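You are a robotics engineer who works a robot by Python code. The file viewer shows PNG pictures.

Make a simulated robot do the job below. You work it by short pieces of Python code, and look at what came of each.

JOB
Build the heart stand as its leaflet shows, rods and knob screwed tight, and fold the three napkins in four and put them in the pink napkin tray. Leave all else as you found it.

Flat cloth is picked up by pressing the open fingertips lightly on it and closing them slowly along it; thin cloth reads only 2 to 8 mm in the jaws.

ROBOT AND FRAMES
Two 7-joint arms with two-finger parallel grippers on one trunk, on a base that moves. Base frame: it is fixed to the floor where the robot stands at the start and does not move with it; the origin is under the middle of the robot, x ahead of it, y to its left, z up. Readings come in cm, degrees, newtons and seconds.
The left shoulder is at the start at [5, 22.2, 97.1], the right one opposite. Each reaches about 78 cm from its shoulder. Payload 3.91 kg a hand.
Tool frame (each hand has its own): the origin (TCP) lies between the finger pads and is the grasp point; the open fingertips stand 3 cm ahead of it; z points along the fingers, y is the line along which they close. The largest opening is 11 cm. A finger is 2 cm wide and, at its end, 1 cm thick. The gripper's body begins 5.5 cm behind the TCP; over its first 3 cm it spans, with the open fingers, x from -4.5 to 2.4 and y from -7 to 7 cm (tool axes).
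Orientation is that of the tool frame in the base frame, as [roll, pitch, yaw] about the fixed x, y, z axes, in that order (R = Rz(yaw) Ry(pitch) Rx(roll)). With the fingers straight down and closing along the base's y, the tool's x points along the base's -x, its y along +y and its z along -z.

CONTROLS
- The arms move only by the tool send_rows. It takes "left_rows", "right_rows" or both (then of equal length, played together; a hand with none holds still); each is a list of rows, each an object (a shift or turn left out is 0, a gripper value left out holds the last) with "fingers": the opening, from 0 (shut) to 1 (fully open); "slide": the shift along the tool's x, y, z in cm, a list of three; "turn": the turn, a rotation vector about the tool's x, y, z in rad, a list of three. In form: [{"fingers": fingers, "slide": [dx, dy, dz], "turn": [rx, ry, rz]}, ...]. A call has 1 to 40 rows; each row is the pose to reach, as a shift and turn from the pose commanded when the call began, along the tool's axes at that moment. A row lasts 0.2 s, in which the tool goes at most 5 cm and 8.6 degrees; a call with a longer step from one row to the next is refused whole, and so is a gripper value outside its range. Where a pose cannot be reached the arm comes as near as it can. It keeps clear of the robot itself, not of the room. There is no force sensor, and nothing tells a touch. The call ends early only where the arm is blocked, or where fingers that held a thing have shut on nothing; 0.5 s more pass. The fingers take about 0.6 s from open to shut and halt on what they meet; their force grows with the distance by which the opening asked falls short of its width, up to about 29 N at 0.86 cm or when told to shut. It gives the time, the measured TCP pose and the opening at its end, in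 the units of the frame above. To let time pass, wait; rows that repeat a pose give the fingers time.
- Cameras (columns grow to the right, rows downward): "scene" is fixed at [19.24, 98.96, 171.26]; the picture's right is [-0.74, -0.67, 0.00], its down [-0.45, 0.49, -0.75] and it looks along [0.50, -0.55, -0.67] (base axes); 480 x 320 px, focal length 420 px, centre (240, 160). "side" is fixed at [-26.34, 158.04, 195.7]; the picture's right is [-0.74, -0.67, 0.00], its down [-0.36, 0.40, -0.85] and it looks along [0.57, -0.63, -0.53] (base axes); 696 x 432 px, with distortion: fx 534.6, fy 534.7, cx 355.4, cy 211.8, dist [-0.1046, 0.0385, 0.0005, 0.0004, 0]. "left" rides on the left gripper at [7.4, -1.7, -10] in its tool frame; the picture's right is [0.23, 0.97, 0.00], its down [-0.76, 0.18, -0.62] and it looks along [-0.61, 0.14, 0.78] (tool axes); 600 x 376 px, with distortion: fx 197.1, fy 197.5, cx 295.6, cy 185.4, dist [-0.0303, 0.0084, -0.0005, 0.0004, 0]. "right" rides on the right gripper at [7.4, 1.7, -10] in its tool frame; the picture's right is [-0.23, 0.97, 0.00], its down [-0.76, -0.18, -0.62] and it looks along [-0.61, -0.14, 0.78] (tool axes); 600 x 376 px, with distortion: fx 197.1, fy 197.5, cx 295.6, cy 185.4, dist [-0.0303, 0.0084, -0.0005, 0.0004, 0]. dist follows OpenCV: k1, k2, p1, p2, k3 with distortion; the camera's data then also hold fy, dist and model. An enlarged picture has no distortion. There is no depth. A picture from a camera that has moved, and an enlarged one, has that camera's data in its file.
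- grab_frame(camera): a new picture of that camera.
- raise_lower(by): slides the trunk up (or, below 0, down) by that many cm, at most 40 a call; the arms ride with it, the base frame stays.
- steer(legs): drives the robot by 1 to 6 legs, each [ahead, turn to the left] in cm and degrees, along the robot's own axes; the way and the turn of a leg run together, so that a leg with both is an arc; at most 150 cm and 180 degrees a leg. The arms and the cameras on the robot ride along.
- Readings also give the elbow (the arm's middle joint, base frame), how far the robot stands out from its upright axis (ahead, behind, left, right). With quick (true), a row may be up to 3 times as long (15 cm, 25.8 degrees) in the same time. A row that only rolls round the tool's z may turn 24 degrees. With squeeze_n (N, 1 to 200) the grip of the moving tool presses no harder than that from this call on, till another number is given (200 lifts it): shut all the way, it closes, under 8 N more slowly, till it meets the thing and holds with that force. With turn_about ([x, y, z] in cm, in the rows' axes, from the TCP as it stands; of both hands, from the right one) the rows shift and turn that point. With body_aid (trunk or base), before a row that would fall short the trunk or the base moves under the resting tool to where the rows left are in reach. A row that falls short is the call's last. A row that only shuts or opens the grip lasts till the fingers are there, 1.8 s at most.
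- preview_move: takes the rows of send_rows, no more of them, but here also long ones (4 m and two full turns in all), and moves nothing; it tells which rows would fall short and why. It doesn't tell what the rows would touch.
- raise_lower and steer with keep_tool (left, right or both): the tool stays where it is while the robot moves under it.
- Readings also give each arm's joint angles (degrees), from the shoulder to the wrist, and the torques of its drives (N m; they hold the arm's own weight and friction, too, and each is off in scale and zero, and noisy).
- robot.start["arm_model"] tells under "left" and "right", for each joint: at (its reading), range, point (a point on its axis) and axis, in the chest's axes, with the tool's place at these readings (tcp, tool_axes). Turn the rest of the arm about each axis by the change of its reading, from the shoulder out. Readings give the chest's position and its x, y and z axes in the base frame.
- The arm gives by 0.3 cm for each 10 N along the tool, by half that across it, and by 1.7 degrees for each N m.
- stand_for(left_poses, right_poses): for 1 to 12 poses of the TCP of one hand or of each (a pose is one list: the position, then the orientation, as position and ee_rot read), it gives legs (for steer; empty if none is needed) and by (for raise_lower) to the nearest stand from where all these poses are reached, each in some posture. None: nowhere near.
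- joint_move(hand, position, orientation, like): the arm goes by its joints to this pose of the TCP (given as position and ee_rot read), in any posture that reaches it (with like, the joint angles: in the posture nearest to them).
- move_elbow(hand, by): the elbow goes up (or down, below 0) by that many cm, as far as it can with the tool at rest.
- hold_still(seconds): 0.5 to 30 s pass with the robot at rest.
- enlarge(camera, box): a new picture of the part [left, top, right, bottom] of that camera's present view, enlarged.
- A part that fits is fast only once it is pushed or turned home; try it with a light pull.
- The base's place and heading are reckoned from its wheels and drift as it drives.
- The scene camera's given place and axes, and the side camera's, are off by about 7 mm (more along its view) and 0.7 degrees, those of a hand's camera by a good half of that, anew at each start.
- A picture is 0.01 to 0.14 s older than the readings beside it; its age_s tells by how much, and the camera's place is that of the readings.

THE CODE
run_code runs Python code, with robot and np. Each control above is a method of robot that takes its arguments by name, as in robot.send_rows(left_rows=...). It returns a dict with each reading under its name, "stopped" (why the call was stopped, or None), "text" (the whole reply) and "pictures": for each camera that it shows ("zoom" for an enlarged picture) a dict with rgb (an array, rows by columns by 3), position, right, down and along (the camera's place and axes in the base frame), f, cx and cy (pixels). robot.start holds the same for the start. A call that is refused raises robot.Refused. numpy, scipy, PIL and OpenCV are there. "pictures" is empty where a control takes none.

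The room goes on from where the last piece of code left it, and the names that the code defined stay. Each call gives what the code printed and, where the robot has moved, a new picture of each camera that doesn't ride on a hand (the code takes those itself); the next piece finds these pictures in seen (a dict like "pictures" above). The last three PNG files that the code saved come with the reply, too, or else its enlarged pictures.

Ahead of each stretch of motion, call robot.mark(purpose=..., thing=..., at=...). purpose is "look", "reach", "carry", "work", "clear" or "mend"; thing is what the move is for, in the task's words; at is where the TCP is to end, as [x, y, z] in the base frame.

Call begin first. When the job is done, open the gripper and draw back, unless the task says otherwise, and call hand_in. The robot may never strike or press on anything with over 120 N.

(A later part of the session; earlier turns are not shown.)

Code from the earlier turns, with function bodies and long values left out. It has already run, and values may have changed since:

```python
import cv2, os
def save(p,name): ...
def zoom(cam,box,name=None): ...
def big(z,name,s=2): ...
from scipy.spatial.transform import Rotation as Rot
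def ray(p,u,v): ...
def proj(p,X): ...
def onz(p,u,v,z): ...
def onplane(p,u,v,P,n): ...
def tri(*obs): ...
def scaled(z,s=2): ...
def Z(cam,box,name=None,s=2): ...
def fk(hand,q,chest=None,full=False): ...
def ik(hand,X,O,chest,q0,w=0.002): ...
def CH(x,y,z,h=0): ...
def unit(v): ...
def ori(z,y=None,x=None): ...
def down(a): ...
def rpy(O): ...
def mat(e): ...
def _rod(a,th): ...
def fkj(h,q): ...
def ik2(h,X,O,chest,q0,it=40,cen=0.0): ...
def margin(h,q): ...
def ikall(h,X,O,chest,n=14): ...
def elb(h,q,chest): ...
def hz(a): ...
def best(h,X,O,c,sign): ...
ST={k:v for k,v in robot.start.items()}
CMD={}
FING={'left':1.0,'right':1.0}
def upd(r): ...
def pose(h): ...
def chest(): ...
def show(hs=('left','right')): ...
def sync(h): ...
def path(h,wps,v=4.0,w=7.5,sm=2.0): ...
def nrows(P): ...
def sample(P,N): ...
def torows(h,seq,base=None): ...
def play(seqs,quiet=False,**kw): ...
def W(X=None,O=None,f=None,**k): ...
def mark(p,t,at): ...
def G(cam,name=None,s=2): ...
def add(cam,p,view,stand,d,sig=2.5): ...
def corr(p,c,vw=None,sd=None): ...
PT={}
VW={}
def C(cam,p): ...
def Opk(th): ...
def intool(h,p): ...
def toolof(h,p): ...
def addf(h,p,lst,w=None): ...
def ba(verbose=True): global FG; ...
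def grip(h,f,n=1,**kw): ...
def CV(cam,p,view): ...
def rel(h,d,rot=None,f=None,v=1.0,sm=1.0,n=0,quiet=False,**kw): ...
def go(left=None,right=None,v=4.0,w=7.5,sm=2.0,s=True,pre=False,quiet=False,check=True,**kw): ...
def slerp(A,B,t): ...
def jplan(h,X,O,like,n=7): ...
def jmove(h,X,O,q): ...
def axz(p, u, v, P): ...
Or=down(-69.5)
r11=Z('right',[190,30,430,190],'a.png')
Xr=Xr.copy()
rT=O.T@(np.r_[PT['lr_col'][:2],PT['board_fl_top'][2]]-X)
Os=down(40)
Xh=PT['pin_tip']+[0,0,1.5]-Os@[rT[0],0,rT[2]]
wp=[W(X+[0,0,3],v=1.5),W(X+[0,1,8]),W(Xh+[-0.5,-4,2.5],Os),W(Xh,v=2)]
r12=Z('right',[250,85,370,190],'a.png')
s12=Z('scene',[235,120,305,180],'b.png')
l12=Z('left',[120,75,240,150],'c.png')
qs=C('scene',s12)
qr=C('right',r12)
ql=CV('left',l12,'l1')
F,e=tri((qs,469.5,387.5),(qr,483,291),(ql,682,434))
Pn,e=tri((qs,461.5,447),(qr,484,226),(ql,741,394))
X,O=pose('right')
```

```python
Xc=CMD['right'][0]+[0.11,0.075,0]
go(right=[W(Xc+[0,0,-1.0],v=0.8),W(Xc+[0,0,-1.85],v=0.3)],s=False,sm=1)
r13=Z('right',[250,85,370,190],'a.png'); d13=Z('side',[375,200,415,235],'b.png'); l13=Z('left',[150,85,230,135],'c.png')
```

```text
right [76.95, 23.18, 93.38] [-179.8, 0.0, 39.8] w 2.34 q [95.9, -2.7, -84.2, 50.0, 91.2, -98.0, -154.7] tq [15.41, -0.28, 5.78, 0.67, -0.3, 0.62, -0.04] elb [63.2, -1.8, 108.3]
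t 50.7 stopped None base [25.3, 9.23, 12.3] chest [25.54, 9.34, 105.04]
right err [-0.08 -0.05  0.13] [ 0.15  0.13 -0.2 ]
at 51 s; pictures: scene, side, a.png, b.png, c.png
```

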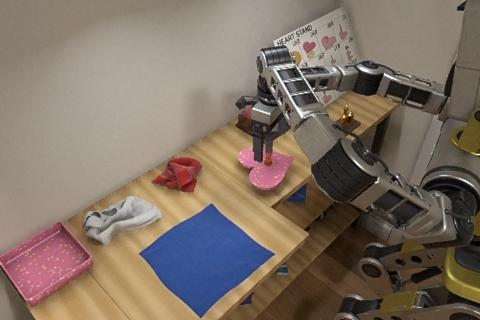

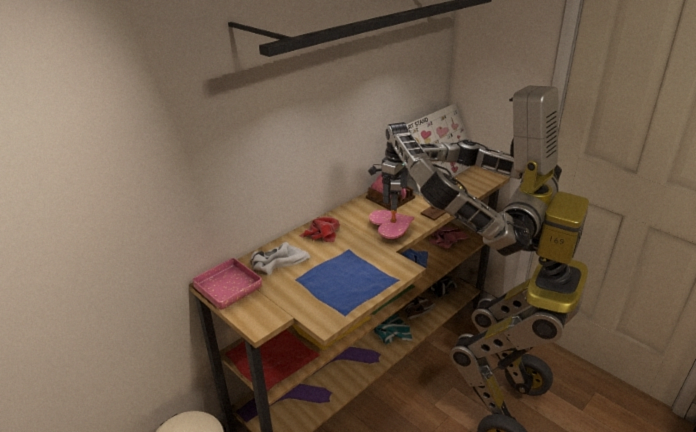

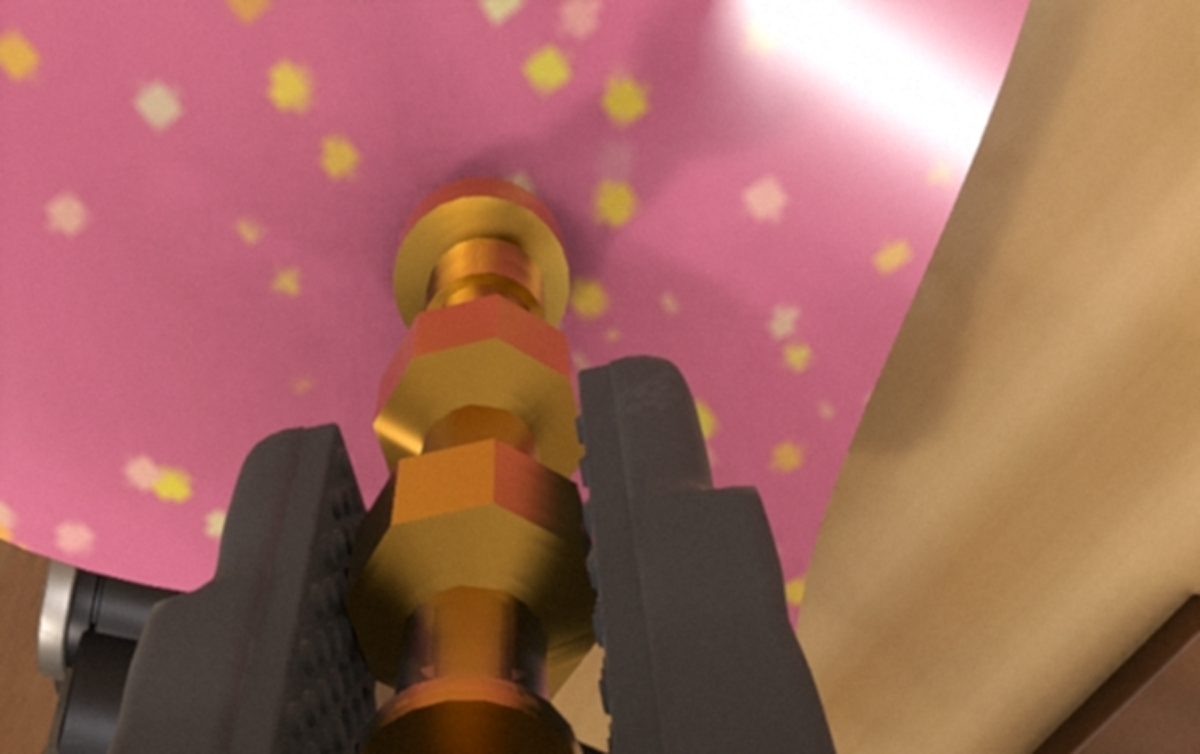

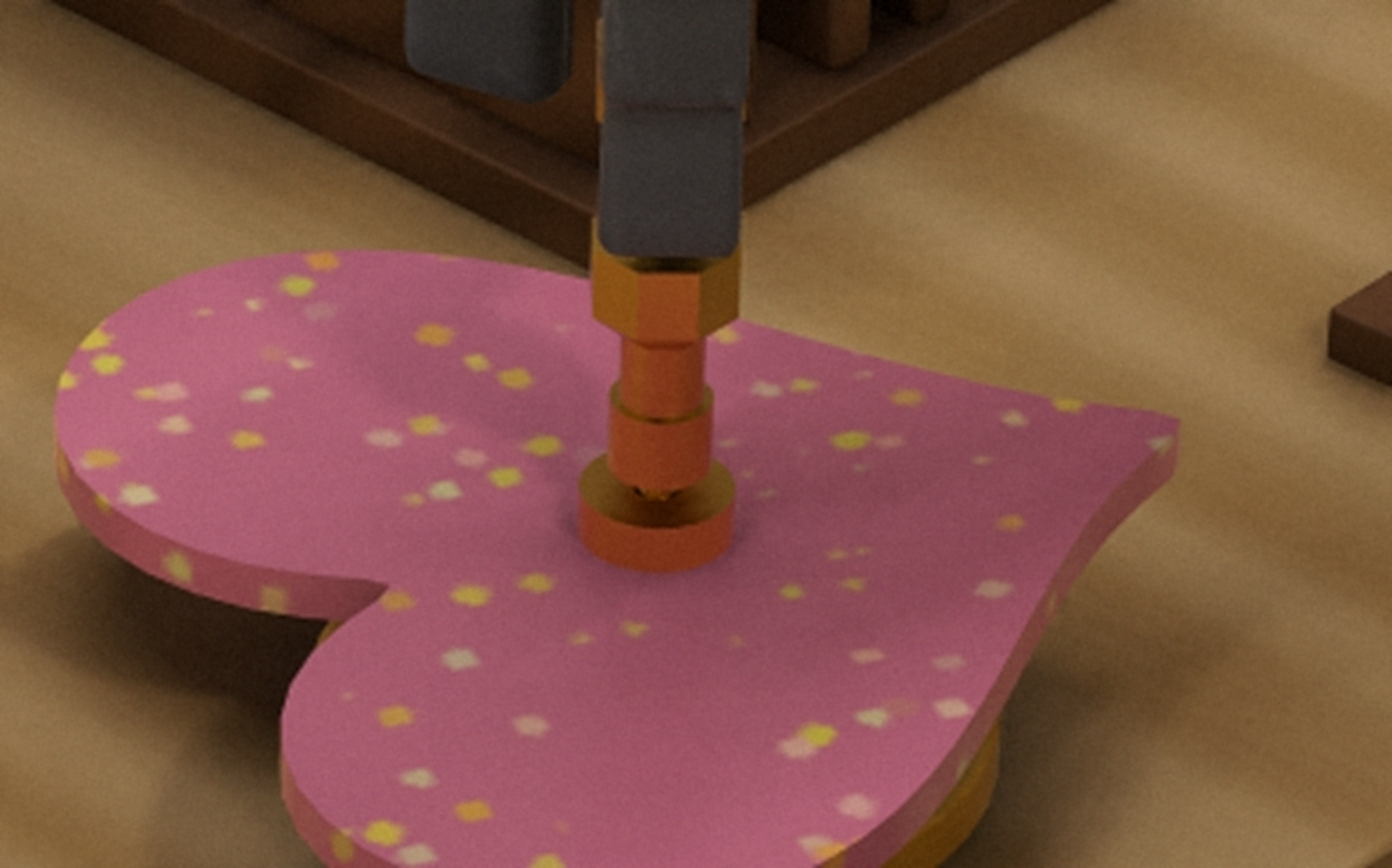

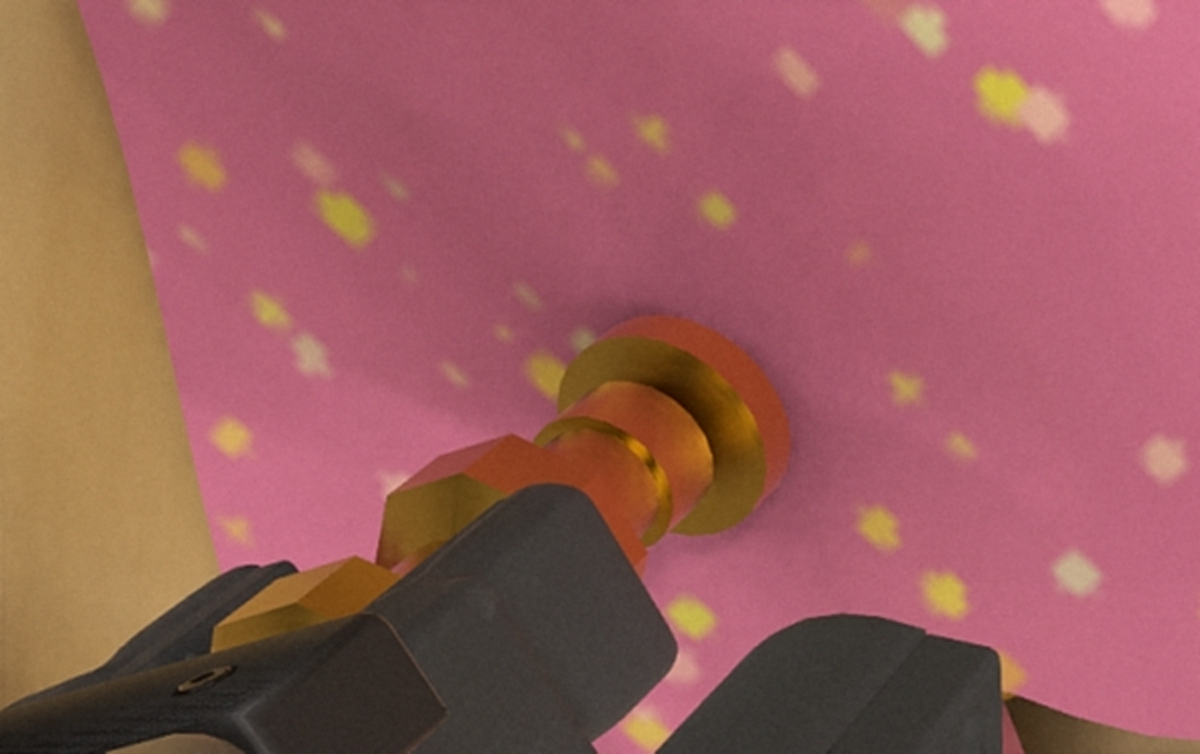

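```python
def force(h,t0):
    q=np.array(ST[h+'_joint angles']); x,o,P,A=fkj(h,q); J=np.r_[np.cross(A,(x-P)/100).T,A.T]
    w=np.linalg.lstsq(J.T,-(np.array(ST[h+'_joint torques'])-np.array(t0)),rcond=None)[0]; Ac=chest()[1]; return Ac@w[:3],Ac@w[3:]
T0=[15.01, -0.5, 5.1, -0.61, 0.03, -0.02, -0.07]; print(force('right',T0))
mark('work','long rod',pose('right')[0]-[0,0,0.5])
rel('right',[0,0,-0.25],v=0.25); print(force('right',T0))
d14=Z('side',[375,200,415,235],'b.png')
```

```text
(array([9.81, 8.44, 1.82]), array([-2.23,  2.28,  0.04]))
right [76.95, 23.17, 93.37] [-179.8, 0.0, 39.8] w 2.34 q [95.9, -2.6, -84.2, 50.0, 91.2, -98.0, -154.6] tq [13.27, -0.47, 5.35, 0.74, -0.31, 0.74, 0.03] elb [63.2, -1.9, 108.3]
t 51.2 stopped None base [25.3, 9.23, 12.3] chest [25.52, 9.35, 105.05]
right err [-0.08 -0.06  0.37] [ 0.15  0.13 -0.2 ]
(array([10.59,  8.64,  6.09]), array([-2.56,  2.32,  0.11]))
at 51 s; pictures: scene, side, b.png
```

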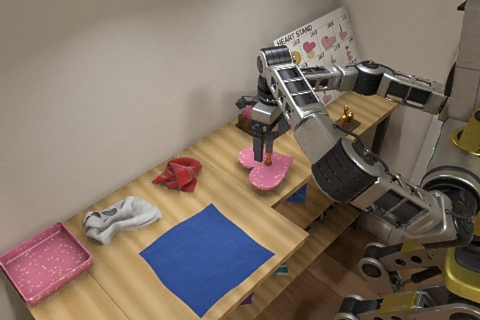

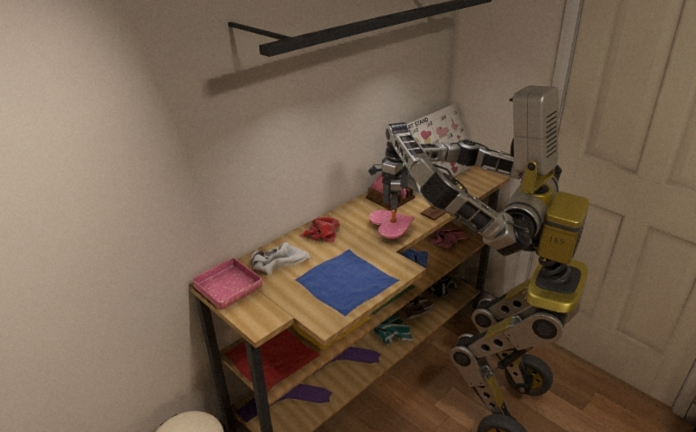

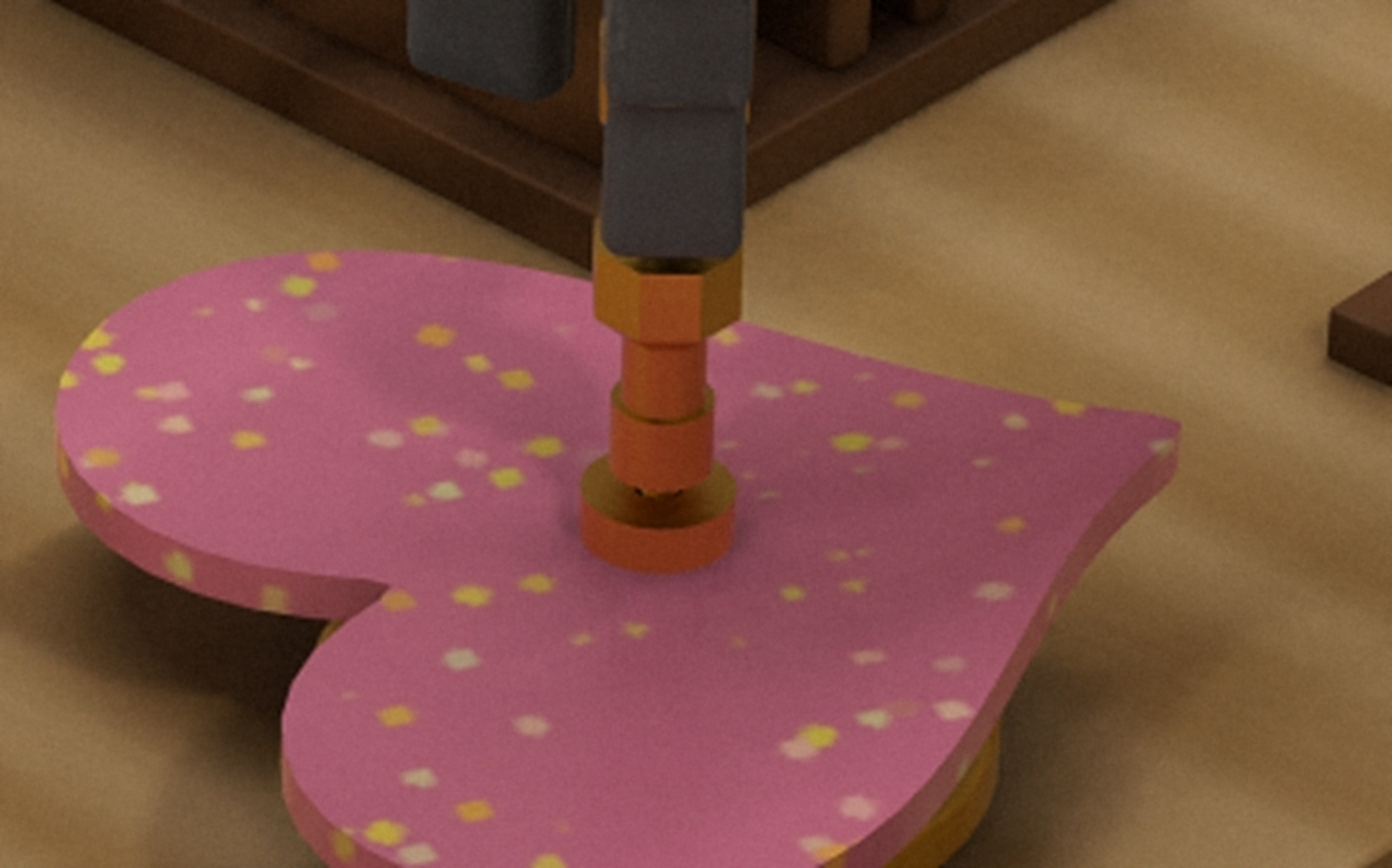

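```python
def spin(h,deg,dz=0,step=22.5,f=None,**kw):
    n=int(np.ceil(abs(deg)/step-1e-6)); X,O=CMD[h]
    rows=[{'turn':[0,0,float(np.radians(deg*i/n))],'slide':[0,0,float(dz*i/n)],'fingers':float(FING[h] if f is None else f)} for i in range(1,n+1)]
    r=upd(robot.send_rows(**{h+'_rows':rows},**kw)); CMD[h]=(X+dz*O[:,2],O@Rot.from_rotvec([0,0,np.radians(deg)]).as_matrix())
    if f is not None: FING[h]=f
    Xm,Om=pose(h); e=np.degrees(Rot.from_matrix(Om@CMD[h][1].T).as_rotvec())
    print('spin',deg,'->',ST[h+'_position'],'J7',ST[h+'_joint angles'][6],'w',ST[h+'_grip_width'],'tq',ST[h+'_joint torques'],'err',Xm-CMD[h][0],e,r['stopped'])
    if np.abs(e).max()>8: print(r['text'][:300])
    return r
print(robot.preview_move(right_rows=[{'turn':[0,0,float(np.radians(22.5*i))],'slide':[0,0,0.006*i]} for i in range(1,15)])['text'])
```

```text
every row is in reach
at 51 s; pictures: scene, side
```

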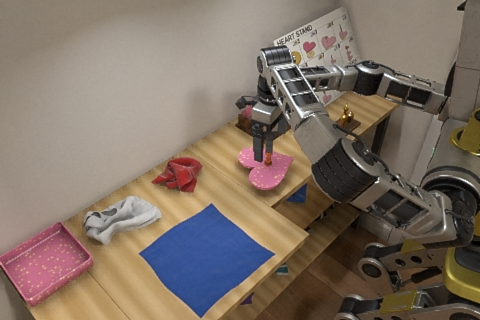

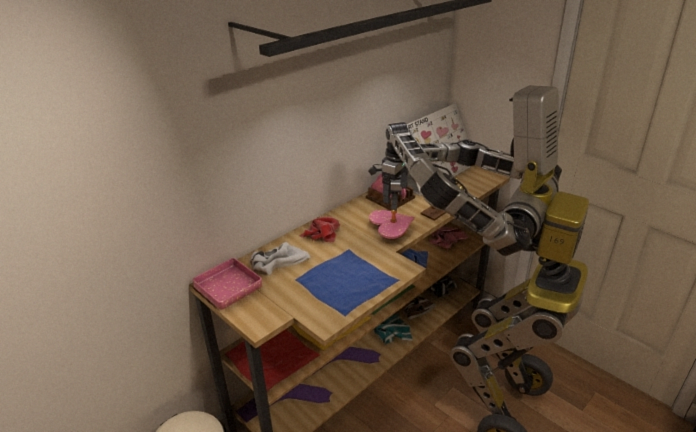

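```python
spin('right',315,0.08)
d14=Z('side',[375,200,415,235],'b.png'); r14=Z('right',[250,85,370,190],'a.png')
```

```text
spin 315 -> [76.95, 23.17, 93.28] J7 160.0 w 2.34 tq [13.3, -0.81, 4.91, -0.84, -0.39, 0.57, 0.08] err [-0.08 -0.06  0.36] [ 0.1  -0.01  0.2 ] None
at 54 s; pictures: scene, side, b.png, a.png
```

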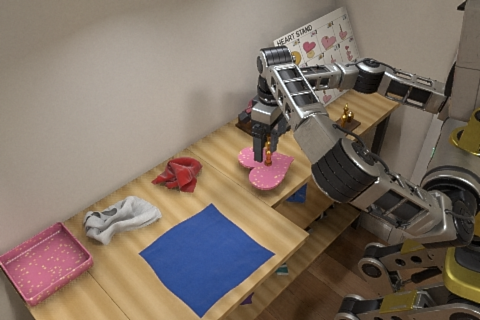

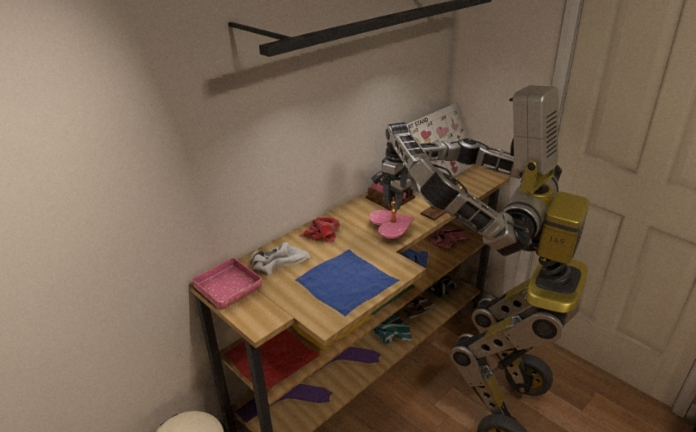

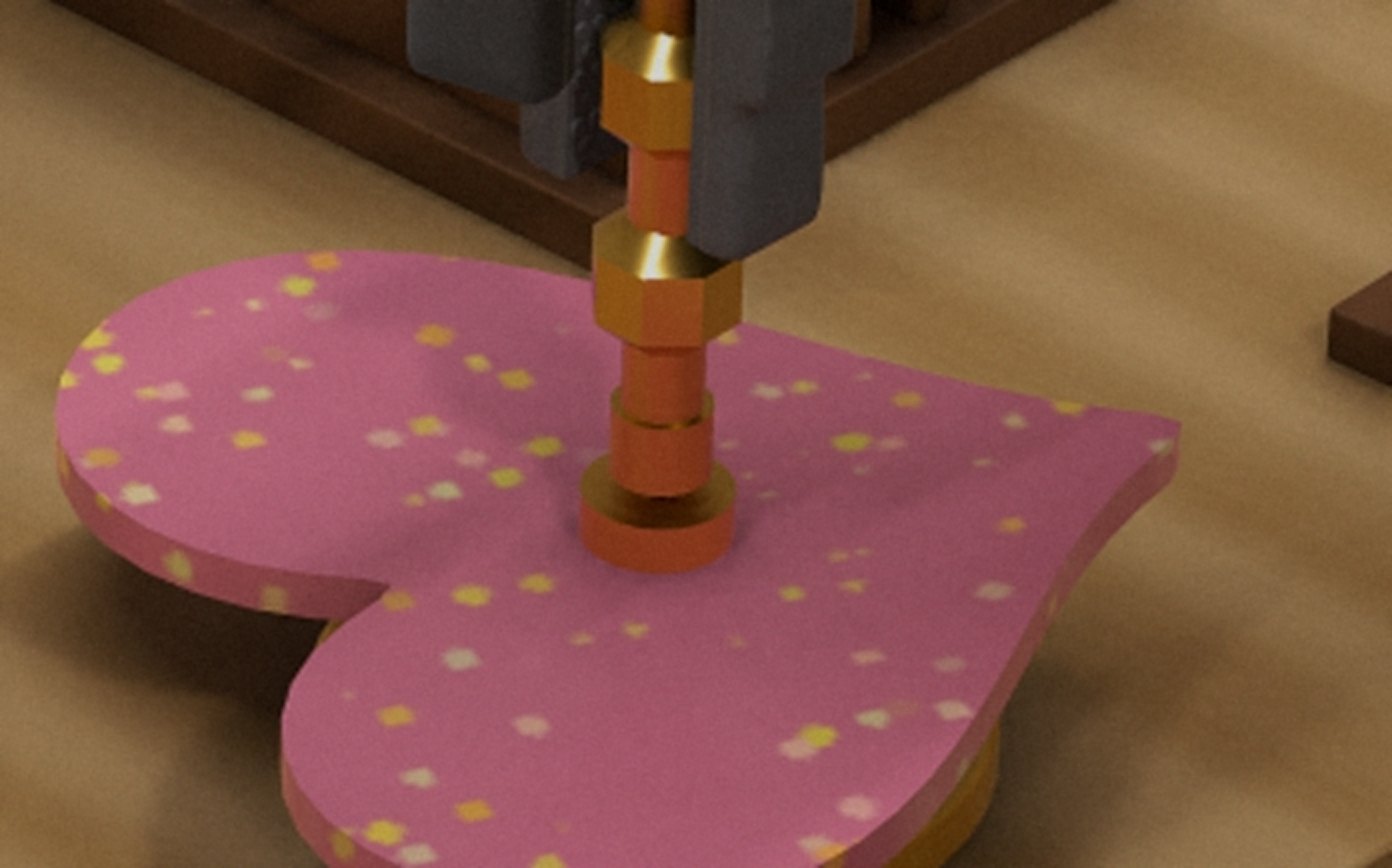

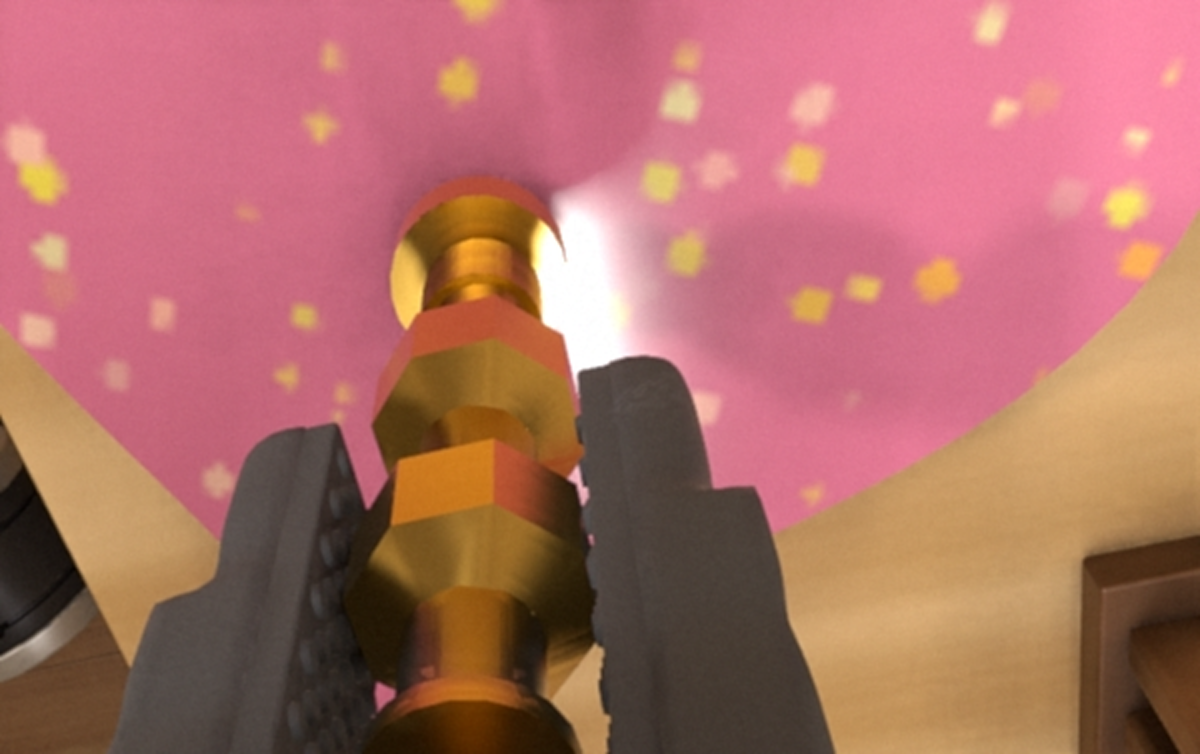

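```python
rel('right',[0,0,0.38],v=0.4)
```

```text
right [76.95, 23.18, 93.29] [-180.0, -0.1, 85.2] w 2.34 q [97.3, -2.4, -87.5, 50.4, 94.2, -96.3, 160.1] tq [16.87, -0.67, 6.05, -0.78, -0.23, 0.39, -0.06] elb [63.2, -2.0, 108.9]
t 55.0 stopped None base [25.3, 9.24, 12.3] chest [25.55, 9.36, 105.08]
right err [-0.08 -0.05 -0.01] [ 0.1  -0.01  0.2 ]
at 55 s; pictures: scene, side
```

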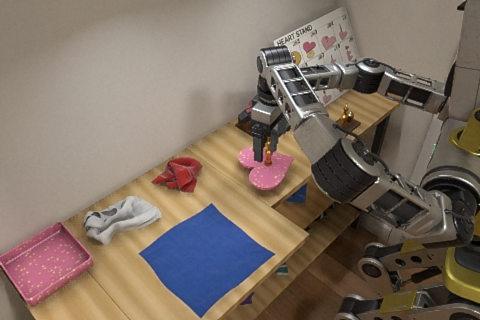

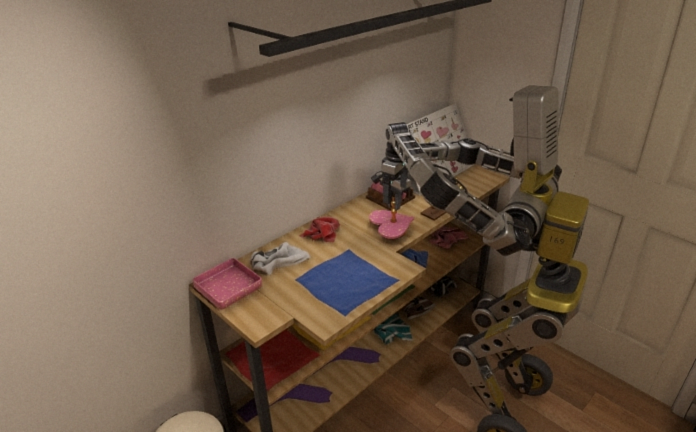

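```python
def regrip(h,back=315,dz=0,opening=0.36):
    grip(h,opening); spin(h,-back,dz); grip(h,0)
regrip('right',315,0.16); spin('right',315,0.088)
regrip('right'); spin('right',315,0.088)
d14=Z('side',[380,210,410,229],'b.png')
```

```text
right w 3.93 [76.98, 23.22, 93.37] None
spin -315 -> [76.95, 23.22, 93.17] J7 -155.2 w 3.93 tq [13.74, -0.92, 5.29, 0.0, -0.02, 0.06, -0.08] err [-0.08 -0.01  0.03] [0.09 0.21 0.4 ] None
right w 2.34 [76.98, 23.2, 93.17] None
spin 315 -> [76.94, 23.23, 93.09] J7 160.6 w 2.34 tq [13.57, -0.7, 5.56, 0.15, 0.17, 0.08, -0.04] err [-0.09 -0.    0.04] [ 0.09 -0.11 -0.1 ] None
right w 3.93 [76.93, 23.23, 93.08] None
spin -315 -> [76.95, 23.26, 93.12] J7 -155.0 w 3.93 tq [13.66, 0.34, 4.99, 0.61, -0.05, 0.08, 0.02] err [-0.08  0.03  0.07] [0.15 0.13 0.3 ] None
right w 2.34 [76.98, 23.21, 93.12] None
spin 315 -> [76.94, 23.24, 93.03] J7 160.6 w 2.34 tq [13.62, -0.55, 5.85, 0.35, -0.04, -0.01, 0.09] err [-0.09  0.01  0.06] [-0.01 -0.1  -0.1 ] None
at 71 s; pictures: scene, side, b.png
```

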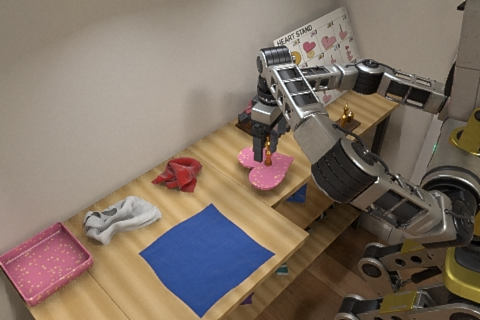

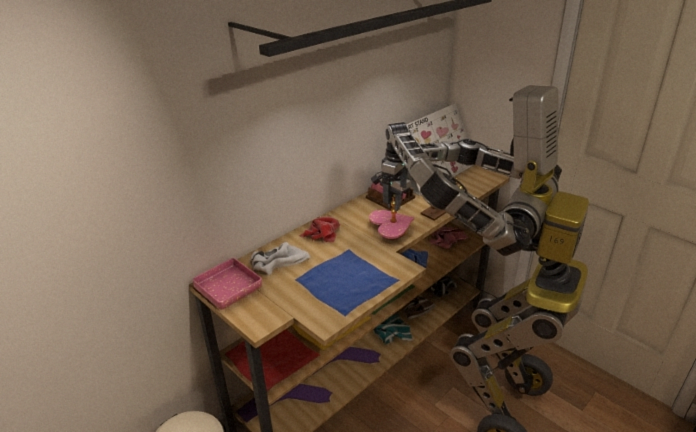

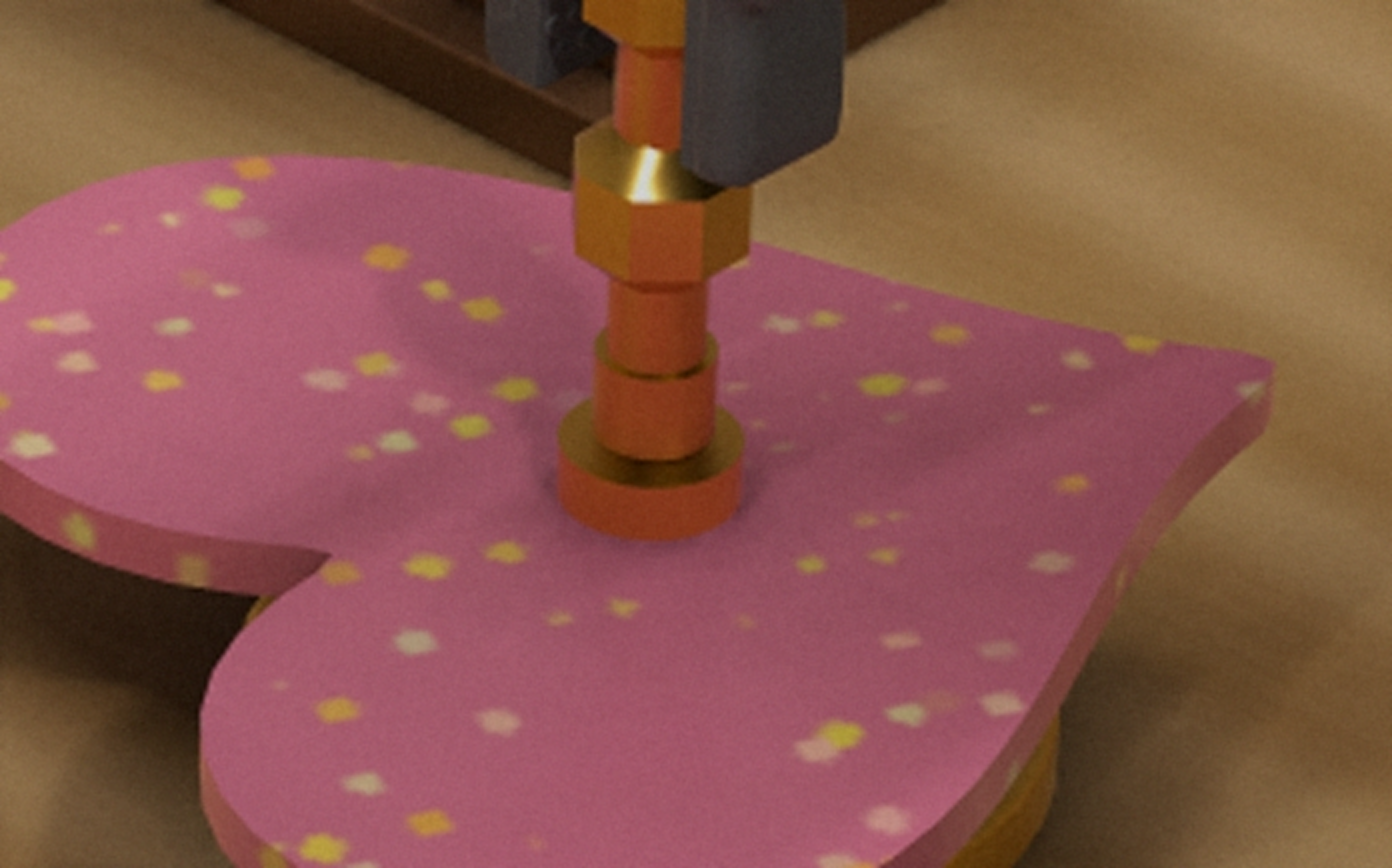

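```python
def patch(P,cam='scene',half=9):
    u,v=proj(C(cam,robot.start['pictures'][cam]),P); z=zoom(cam,[int(u-1.5*half),int(v-half),int(u-1.5*half)+3*half,int(v-half)+2*half]); return z
def shift(a,b):
    A=cv2.GaussianBlur(a['rgb'][...,1].astype(np.float32),(0,0),2);B=cv2.GaussianBlur(b['rgb'][...,1].astype(np.float32),(0,0),2)
    h,w=A.shape; t=A[h//4:3*h//4,w//4:3*w//4]; m=cv2.matchTemplate(B,t,cv2.TM_CCOEFF_NORMED); _,s,_,l=cv2.minMaxLoc(m)
    return float(np.hypot(l[0]-w//4,l[1]-h//4)/a['f']*125),round(s,2)
PW=np.array([73.5,29.0,84.2]); p0=patch(PW)
def tight(h):
    Xm,Om=pose(h); lag=np.degrees(Rot.from_matrix(Om@CMD[h][1].T).as_rotvec())[2]
    return ST[h+'_joint torques'][6],lag,ST[h+'_grip_width']
def screw(pieces,w0,step=22.5):
    for a in pieces:
        spin('right',a,a/3600,step=step); t,lag,w=tight('right'); sh=shift(p0,patch(PW)); print('   plate shift',sh)
        if abs(t)>0.2 or lag>0.9 or w>w0+0.04 or sh[0]>0.15 or sh[1]<0.7: print('   resistance'); return True
    return False
regrip('right')
done=screw([180,90,45],2.34)
d14=Z('side',[380,210,410,229],'b.png')
```

```text
right w 3.93 [76.94, 23.24, 93.03] None
spin -315 -> [76.96, 23.17, 93.0] J7 -154.6 w 3.93 tq [14.03, -1.08, 5.14, 0.02, 0.06, -0.13, -0.06] err [-0.07 -0.06  0.03] [0.22 0.05 0.  ] None
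right w 2.34 [76.95, 23.19, 92.99] None
spin 180 -> [76.91, 23.16, 92.94] J7 25.8 w 2.34 tq [13.95, -0.23, 4.97, 0.34, -0.16, 0.56, 0.04] err [-0.12 -0.07  0.02] [ 0.05 -0.22 -0.2 ] None
   plate shift (0.0, 0.97)
spin 90 -> [76.92, 23.2, 92.92] J7 115.6 w 2.34 tq [14.32, -0.45, 5.58, 0.07, -0.19, 0.6, -0.03] err [-0.11 -0.03  0.03] [ 0.06 -0.08 -0.1 ] None
   plate shift (0.018592336982389338, 0.94)
spin 45 -> [76.94, 23.2, 92.91] J7 160.6 w 2.34 tq [13.99, -0.49, 5.44, -0.27, 0.01, -0.02, -0.06] err [-0.09 -0.03  0.03] [-0.01 -0.1  -0.  ] None
   plate shift (0.0, 1.0)
at 80 s; pictures: scene, side, b.png
```

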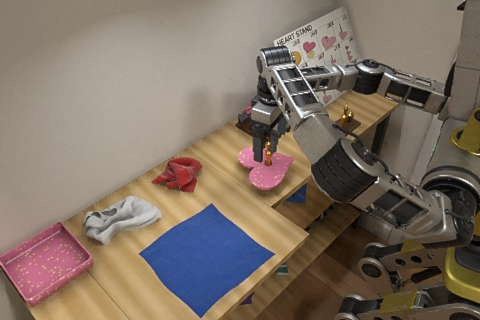

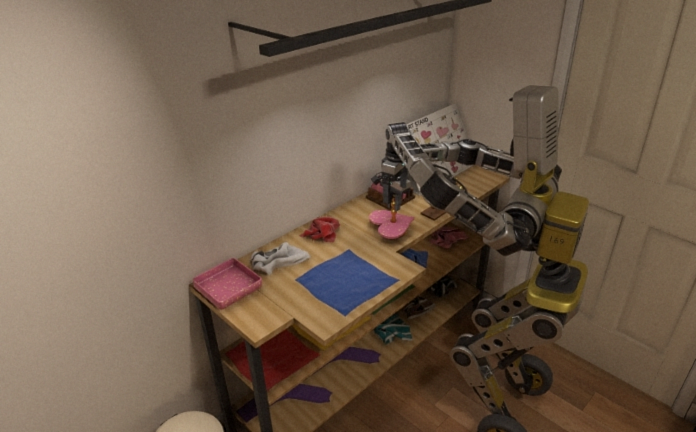

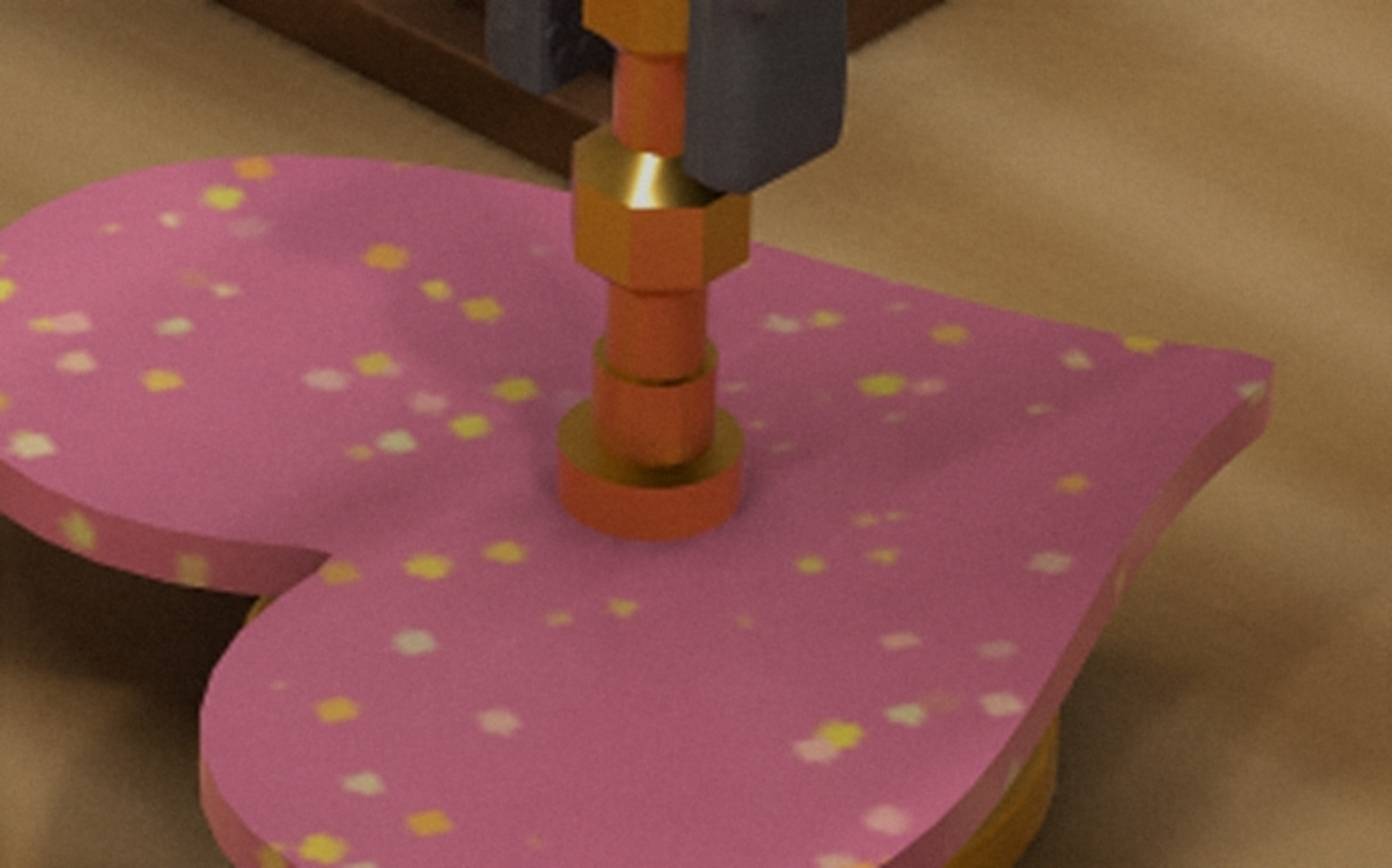

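```python
regrip('right')
done=screw([45]*7,2.34)
d14=Z('side',[380,210,410,229],'b.png'); r14=Z('right',[250,85,370,190],'a.png')
```

```text
right w 3.93 [76.93, 23.2, 92.91] None
spin -315 -> [76.98, 23.19, 92.98] J7 -155.0 w 3.93 tq [13.97, -0.46, 4.99, 0.56, -0.02, 0.05, -0.03] err [-0.05 -0.04  0.1 ] [0.29 0.12 0.3 ] None
right w 2.34 [76.97, 23.2, 92.98] None
spin 45 -> [76.98, 23.17, 92.97] J7 -109.6 w 2.34 tq [13.63, -0.18, 4.98, 0.75, -0.07, 0.06, -0.03] err [-0.05 -0.06  0.1 ] [ 0.32  0.17 -0.  ] None
   plate shift (0.0, 0.96)
spin 45 -> [76.97, 23.14, 92.95] J7 -64.4 w 2.34 tq [14.1, -0.58, 5.29, -0.34, 0.02, -0.03, -0.01] err [-0.06 -0.09  0.1 ] [ 0.22  0.05 -0.1 ] None
   plate shift (0.0, 0.97)
spin 45 -> [76.94, 23.14, 92.94] J7 -19.6 w 2.34 tq [14.08, -0.83, 5.25, -0.47, -0.12, 0.62, 0.0] err [-0.09 -0.09  0.1 ] [-0.01 -0.1   0.1 ] None
   plate shift (0.018592336982389338, 1.0)
spin 45 -> [76.91, 23.17, 92.93] J7 25.2 w 2.34 tq [14.38, -0.61, 5.74, -0.48, -0.25, 0.53, 0.23] err [-0.12 -0.06  0.1 ] [-0.  -0.   0.3] None
   plate shift (0.037184673964778675, 0.97)
   resistance
at 88 s; pictures: scene, side, b.png, a.png
```

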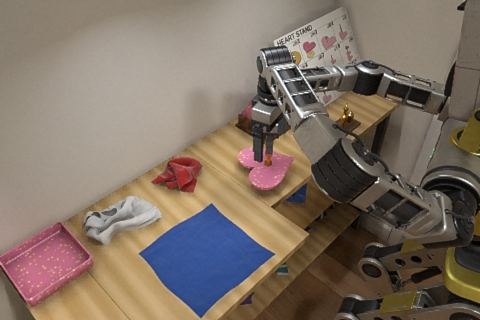

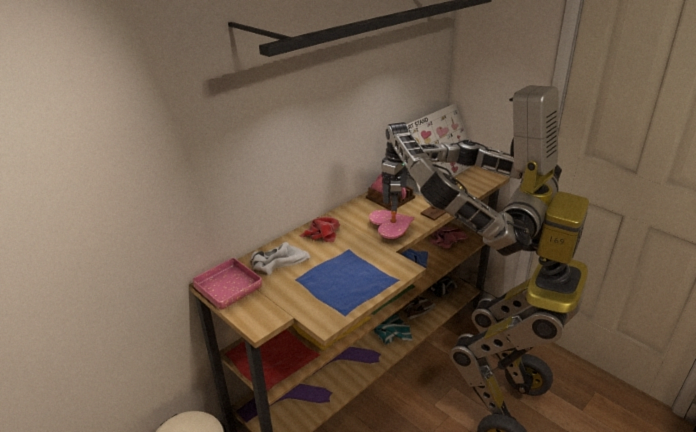

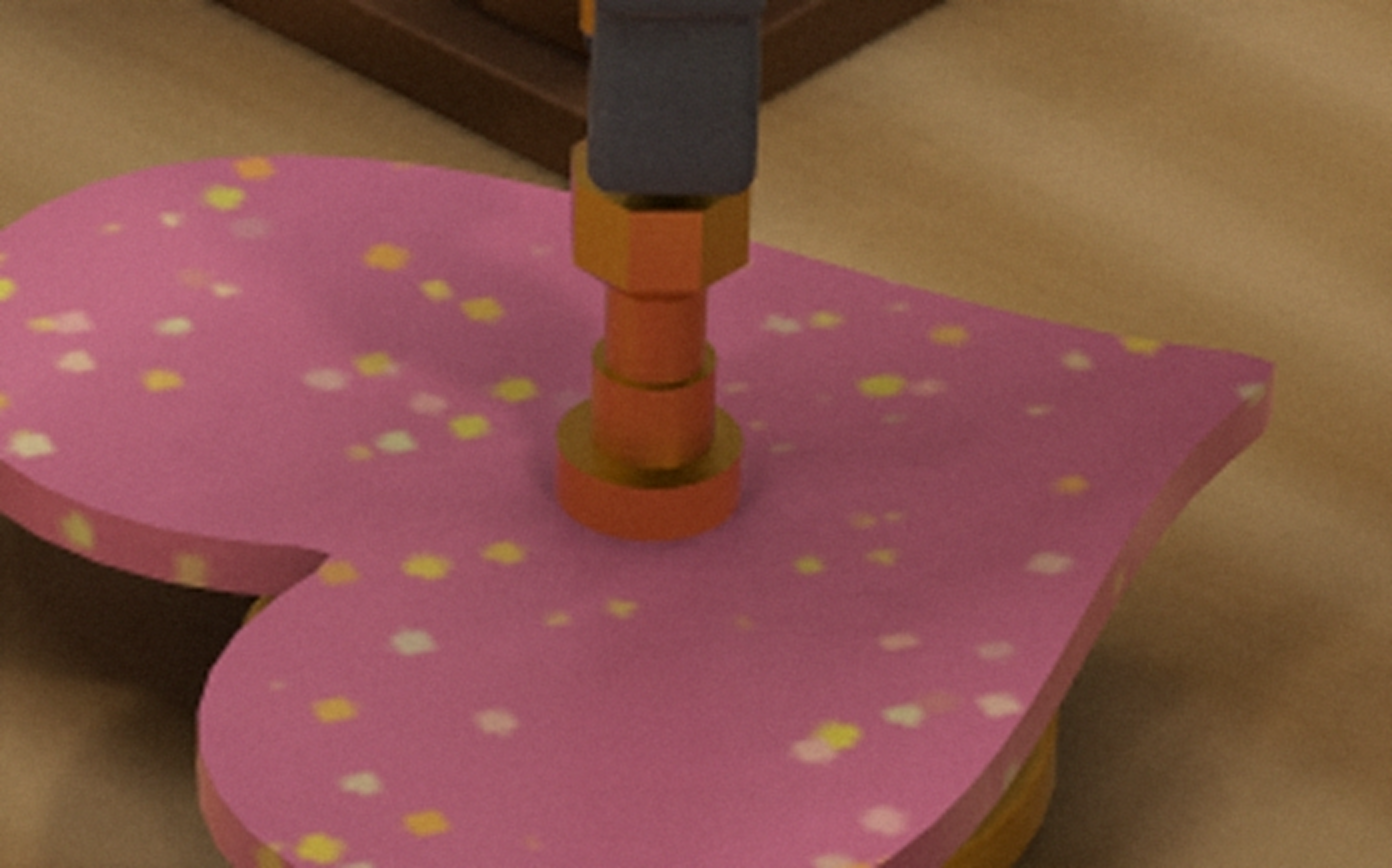

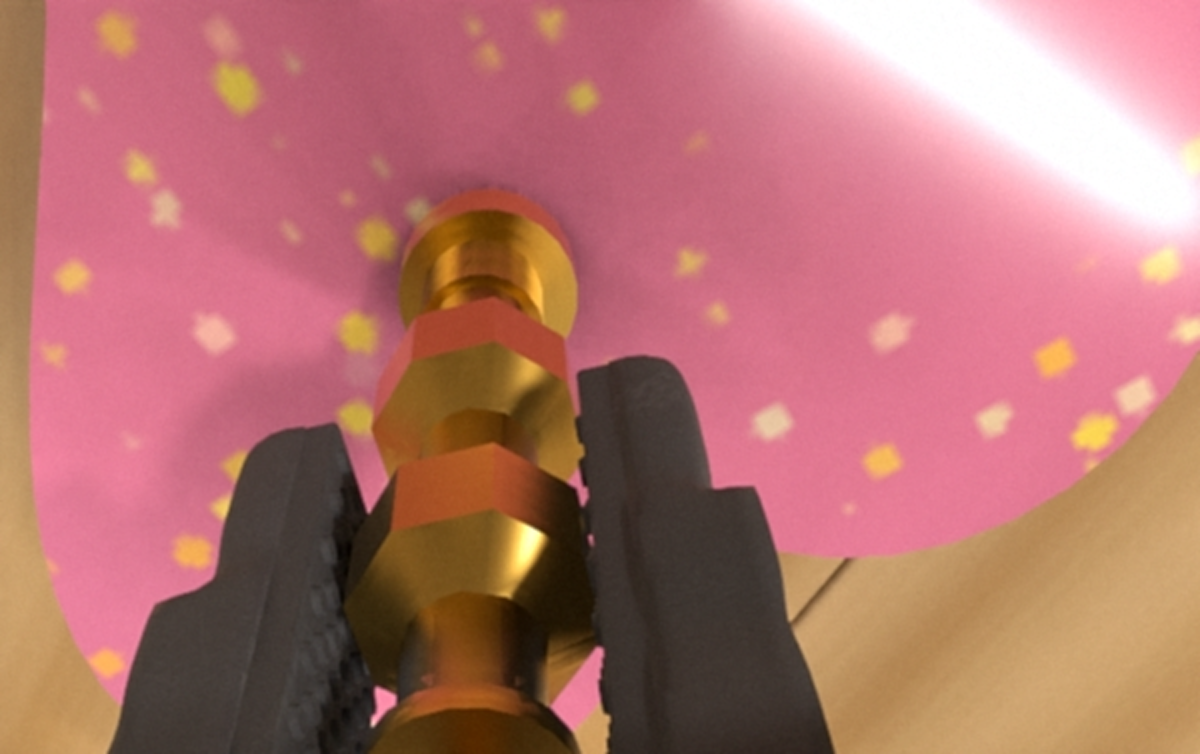

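```python
spin('right',8,0,step=4); print(shift(p0,patch(PW)))
d14=Z('side',[380,210,410,229],'b.png')
```

```text
spin 8 -> [76.94, 23.2, 92.93] J7 33.1 w 2.34 tq [14.02, -1.05, 5.29, -0.4, -0.14, 0.38, 0.28] err [-0.09 -0.03  0.1 ] [-0.08 -0.05  0.4 ] None
(0.037184673964778675, 0.96)
at 88 s; pictures: scene, side, b.png
```

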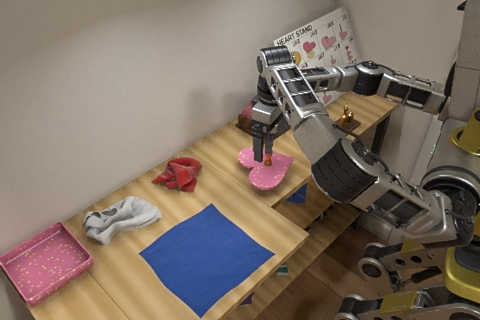

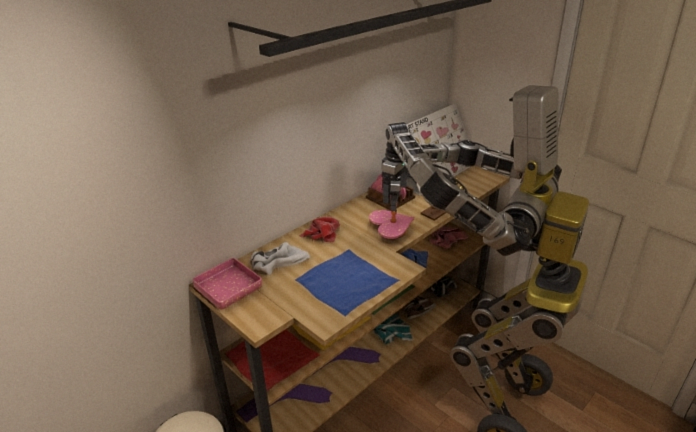

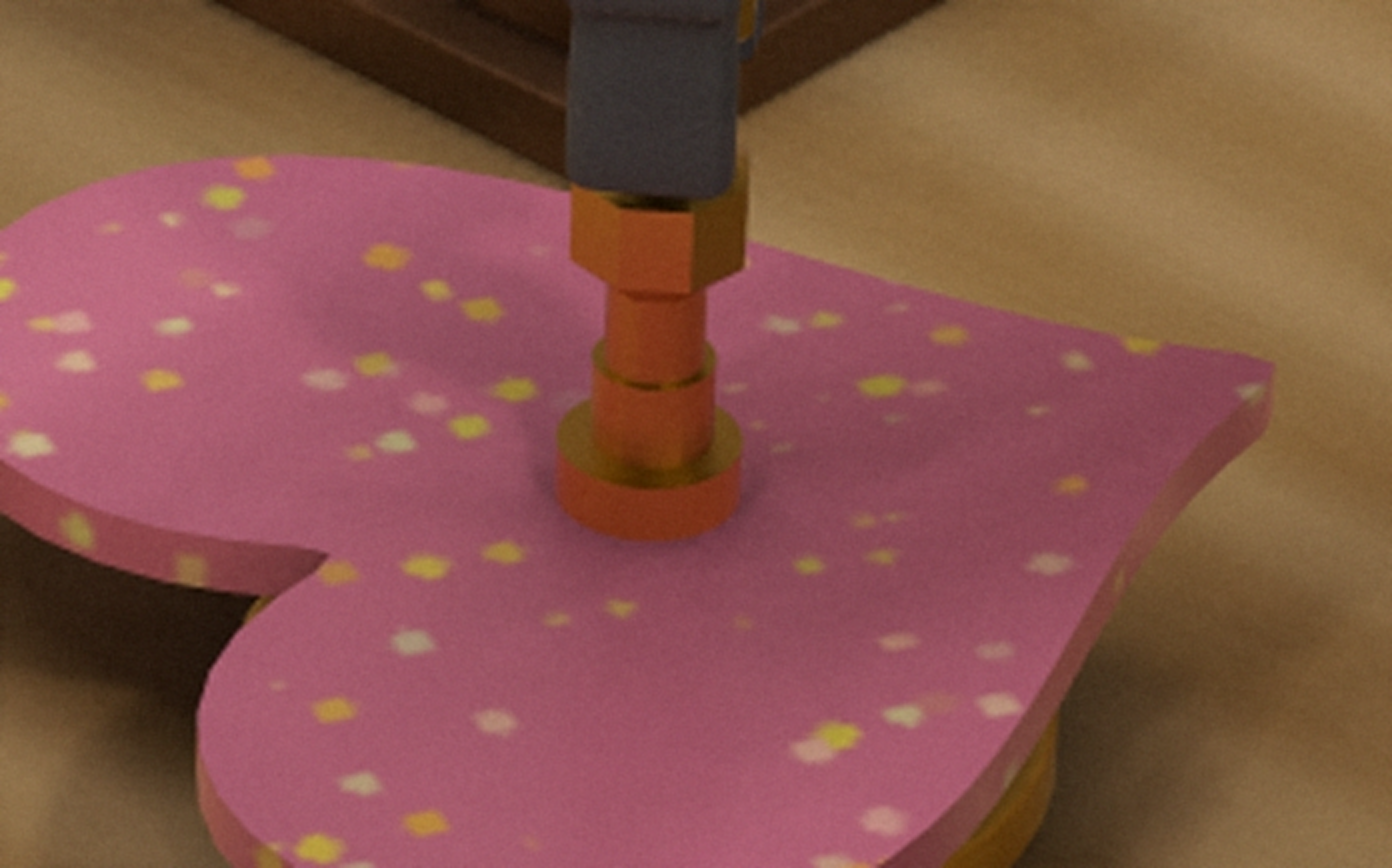

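```python
for i in range(4):
    spin('right',8,0,step=4); t,lag,w=tight('right'); sh=shift(p0,patch(PW)); print('   ',sh)
    if t>0.45 or w>2.38 or sh[0]>0.15 or sh[1]<0.7: break
d14=Z('side',[380,210,410,229],'b.png'); r14=Z('right',[250,85,370,190],'a.png')
```

```text
spin 8 -> [76.97, 23.21, 92.93] J7 41.0 w 2.34 tq [13.51, -0.85, 5.23, 0.28, 0.13, -0.02, 0.16] err [-0.06 -0.02  0.1 ] [-0.05 -0.13  0.5 ] None
    (0.05577701094716801, 0.94)
spin 8 -> [76.96, 23.2, 92.93] J7 48.7 w 2.34 tq [13.31, -0.82, 5.2, -0.16, 0.08, -0.08, 0.28] err [-0.07 -0.03  0.1 ] [ 0.03 -0.1   0.8 ] None
    (0.05577701094716801, 0.95)
spin 8 -> [76.93, 23.19, 92.93] J7 57.1 w 2.37 tq [13.9, -0.21, 5.13, -0.48, -0.12, 0.06, 0.27] err [-0.1  -0.04  0.1 ] [0.1  0.01 0.4 ] None
    (0.05577701094716801, 0.96)
spin 8 -> [76.97, 23.2, 92.93] J7 64.9 w 2.37 tq [13.52, -1.3, 5.32, -0.16, 0.02, 0.28, 0.15] err [-0.06 -0.03  0.1 ] [-0.1 -0.   0.4] None
    (0.05577701094716801, 0.97)
at 91 s; pictures: scene, side, b.png, a.png
```

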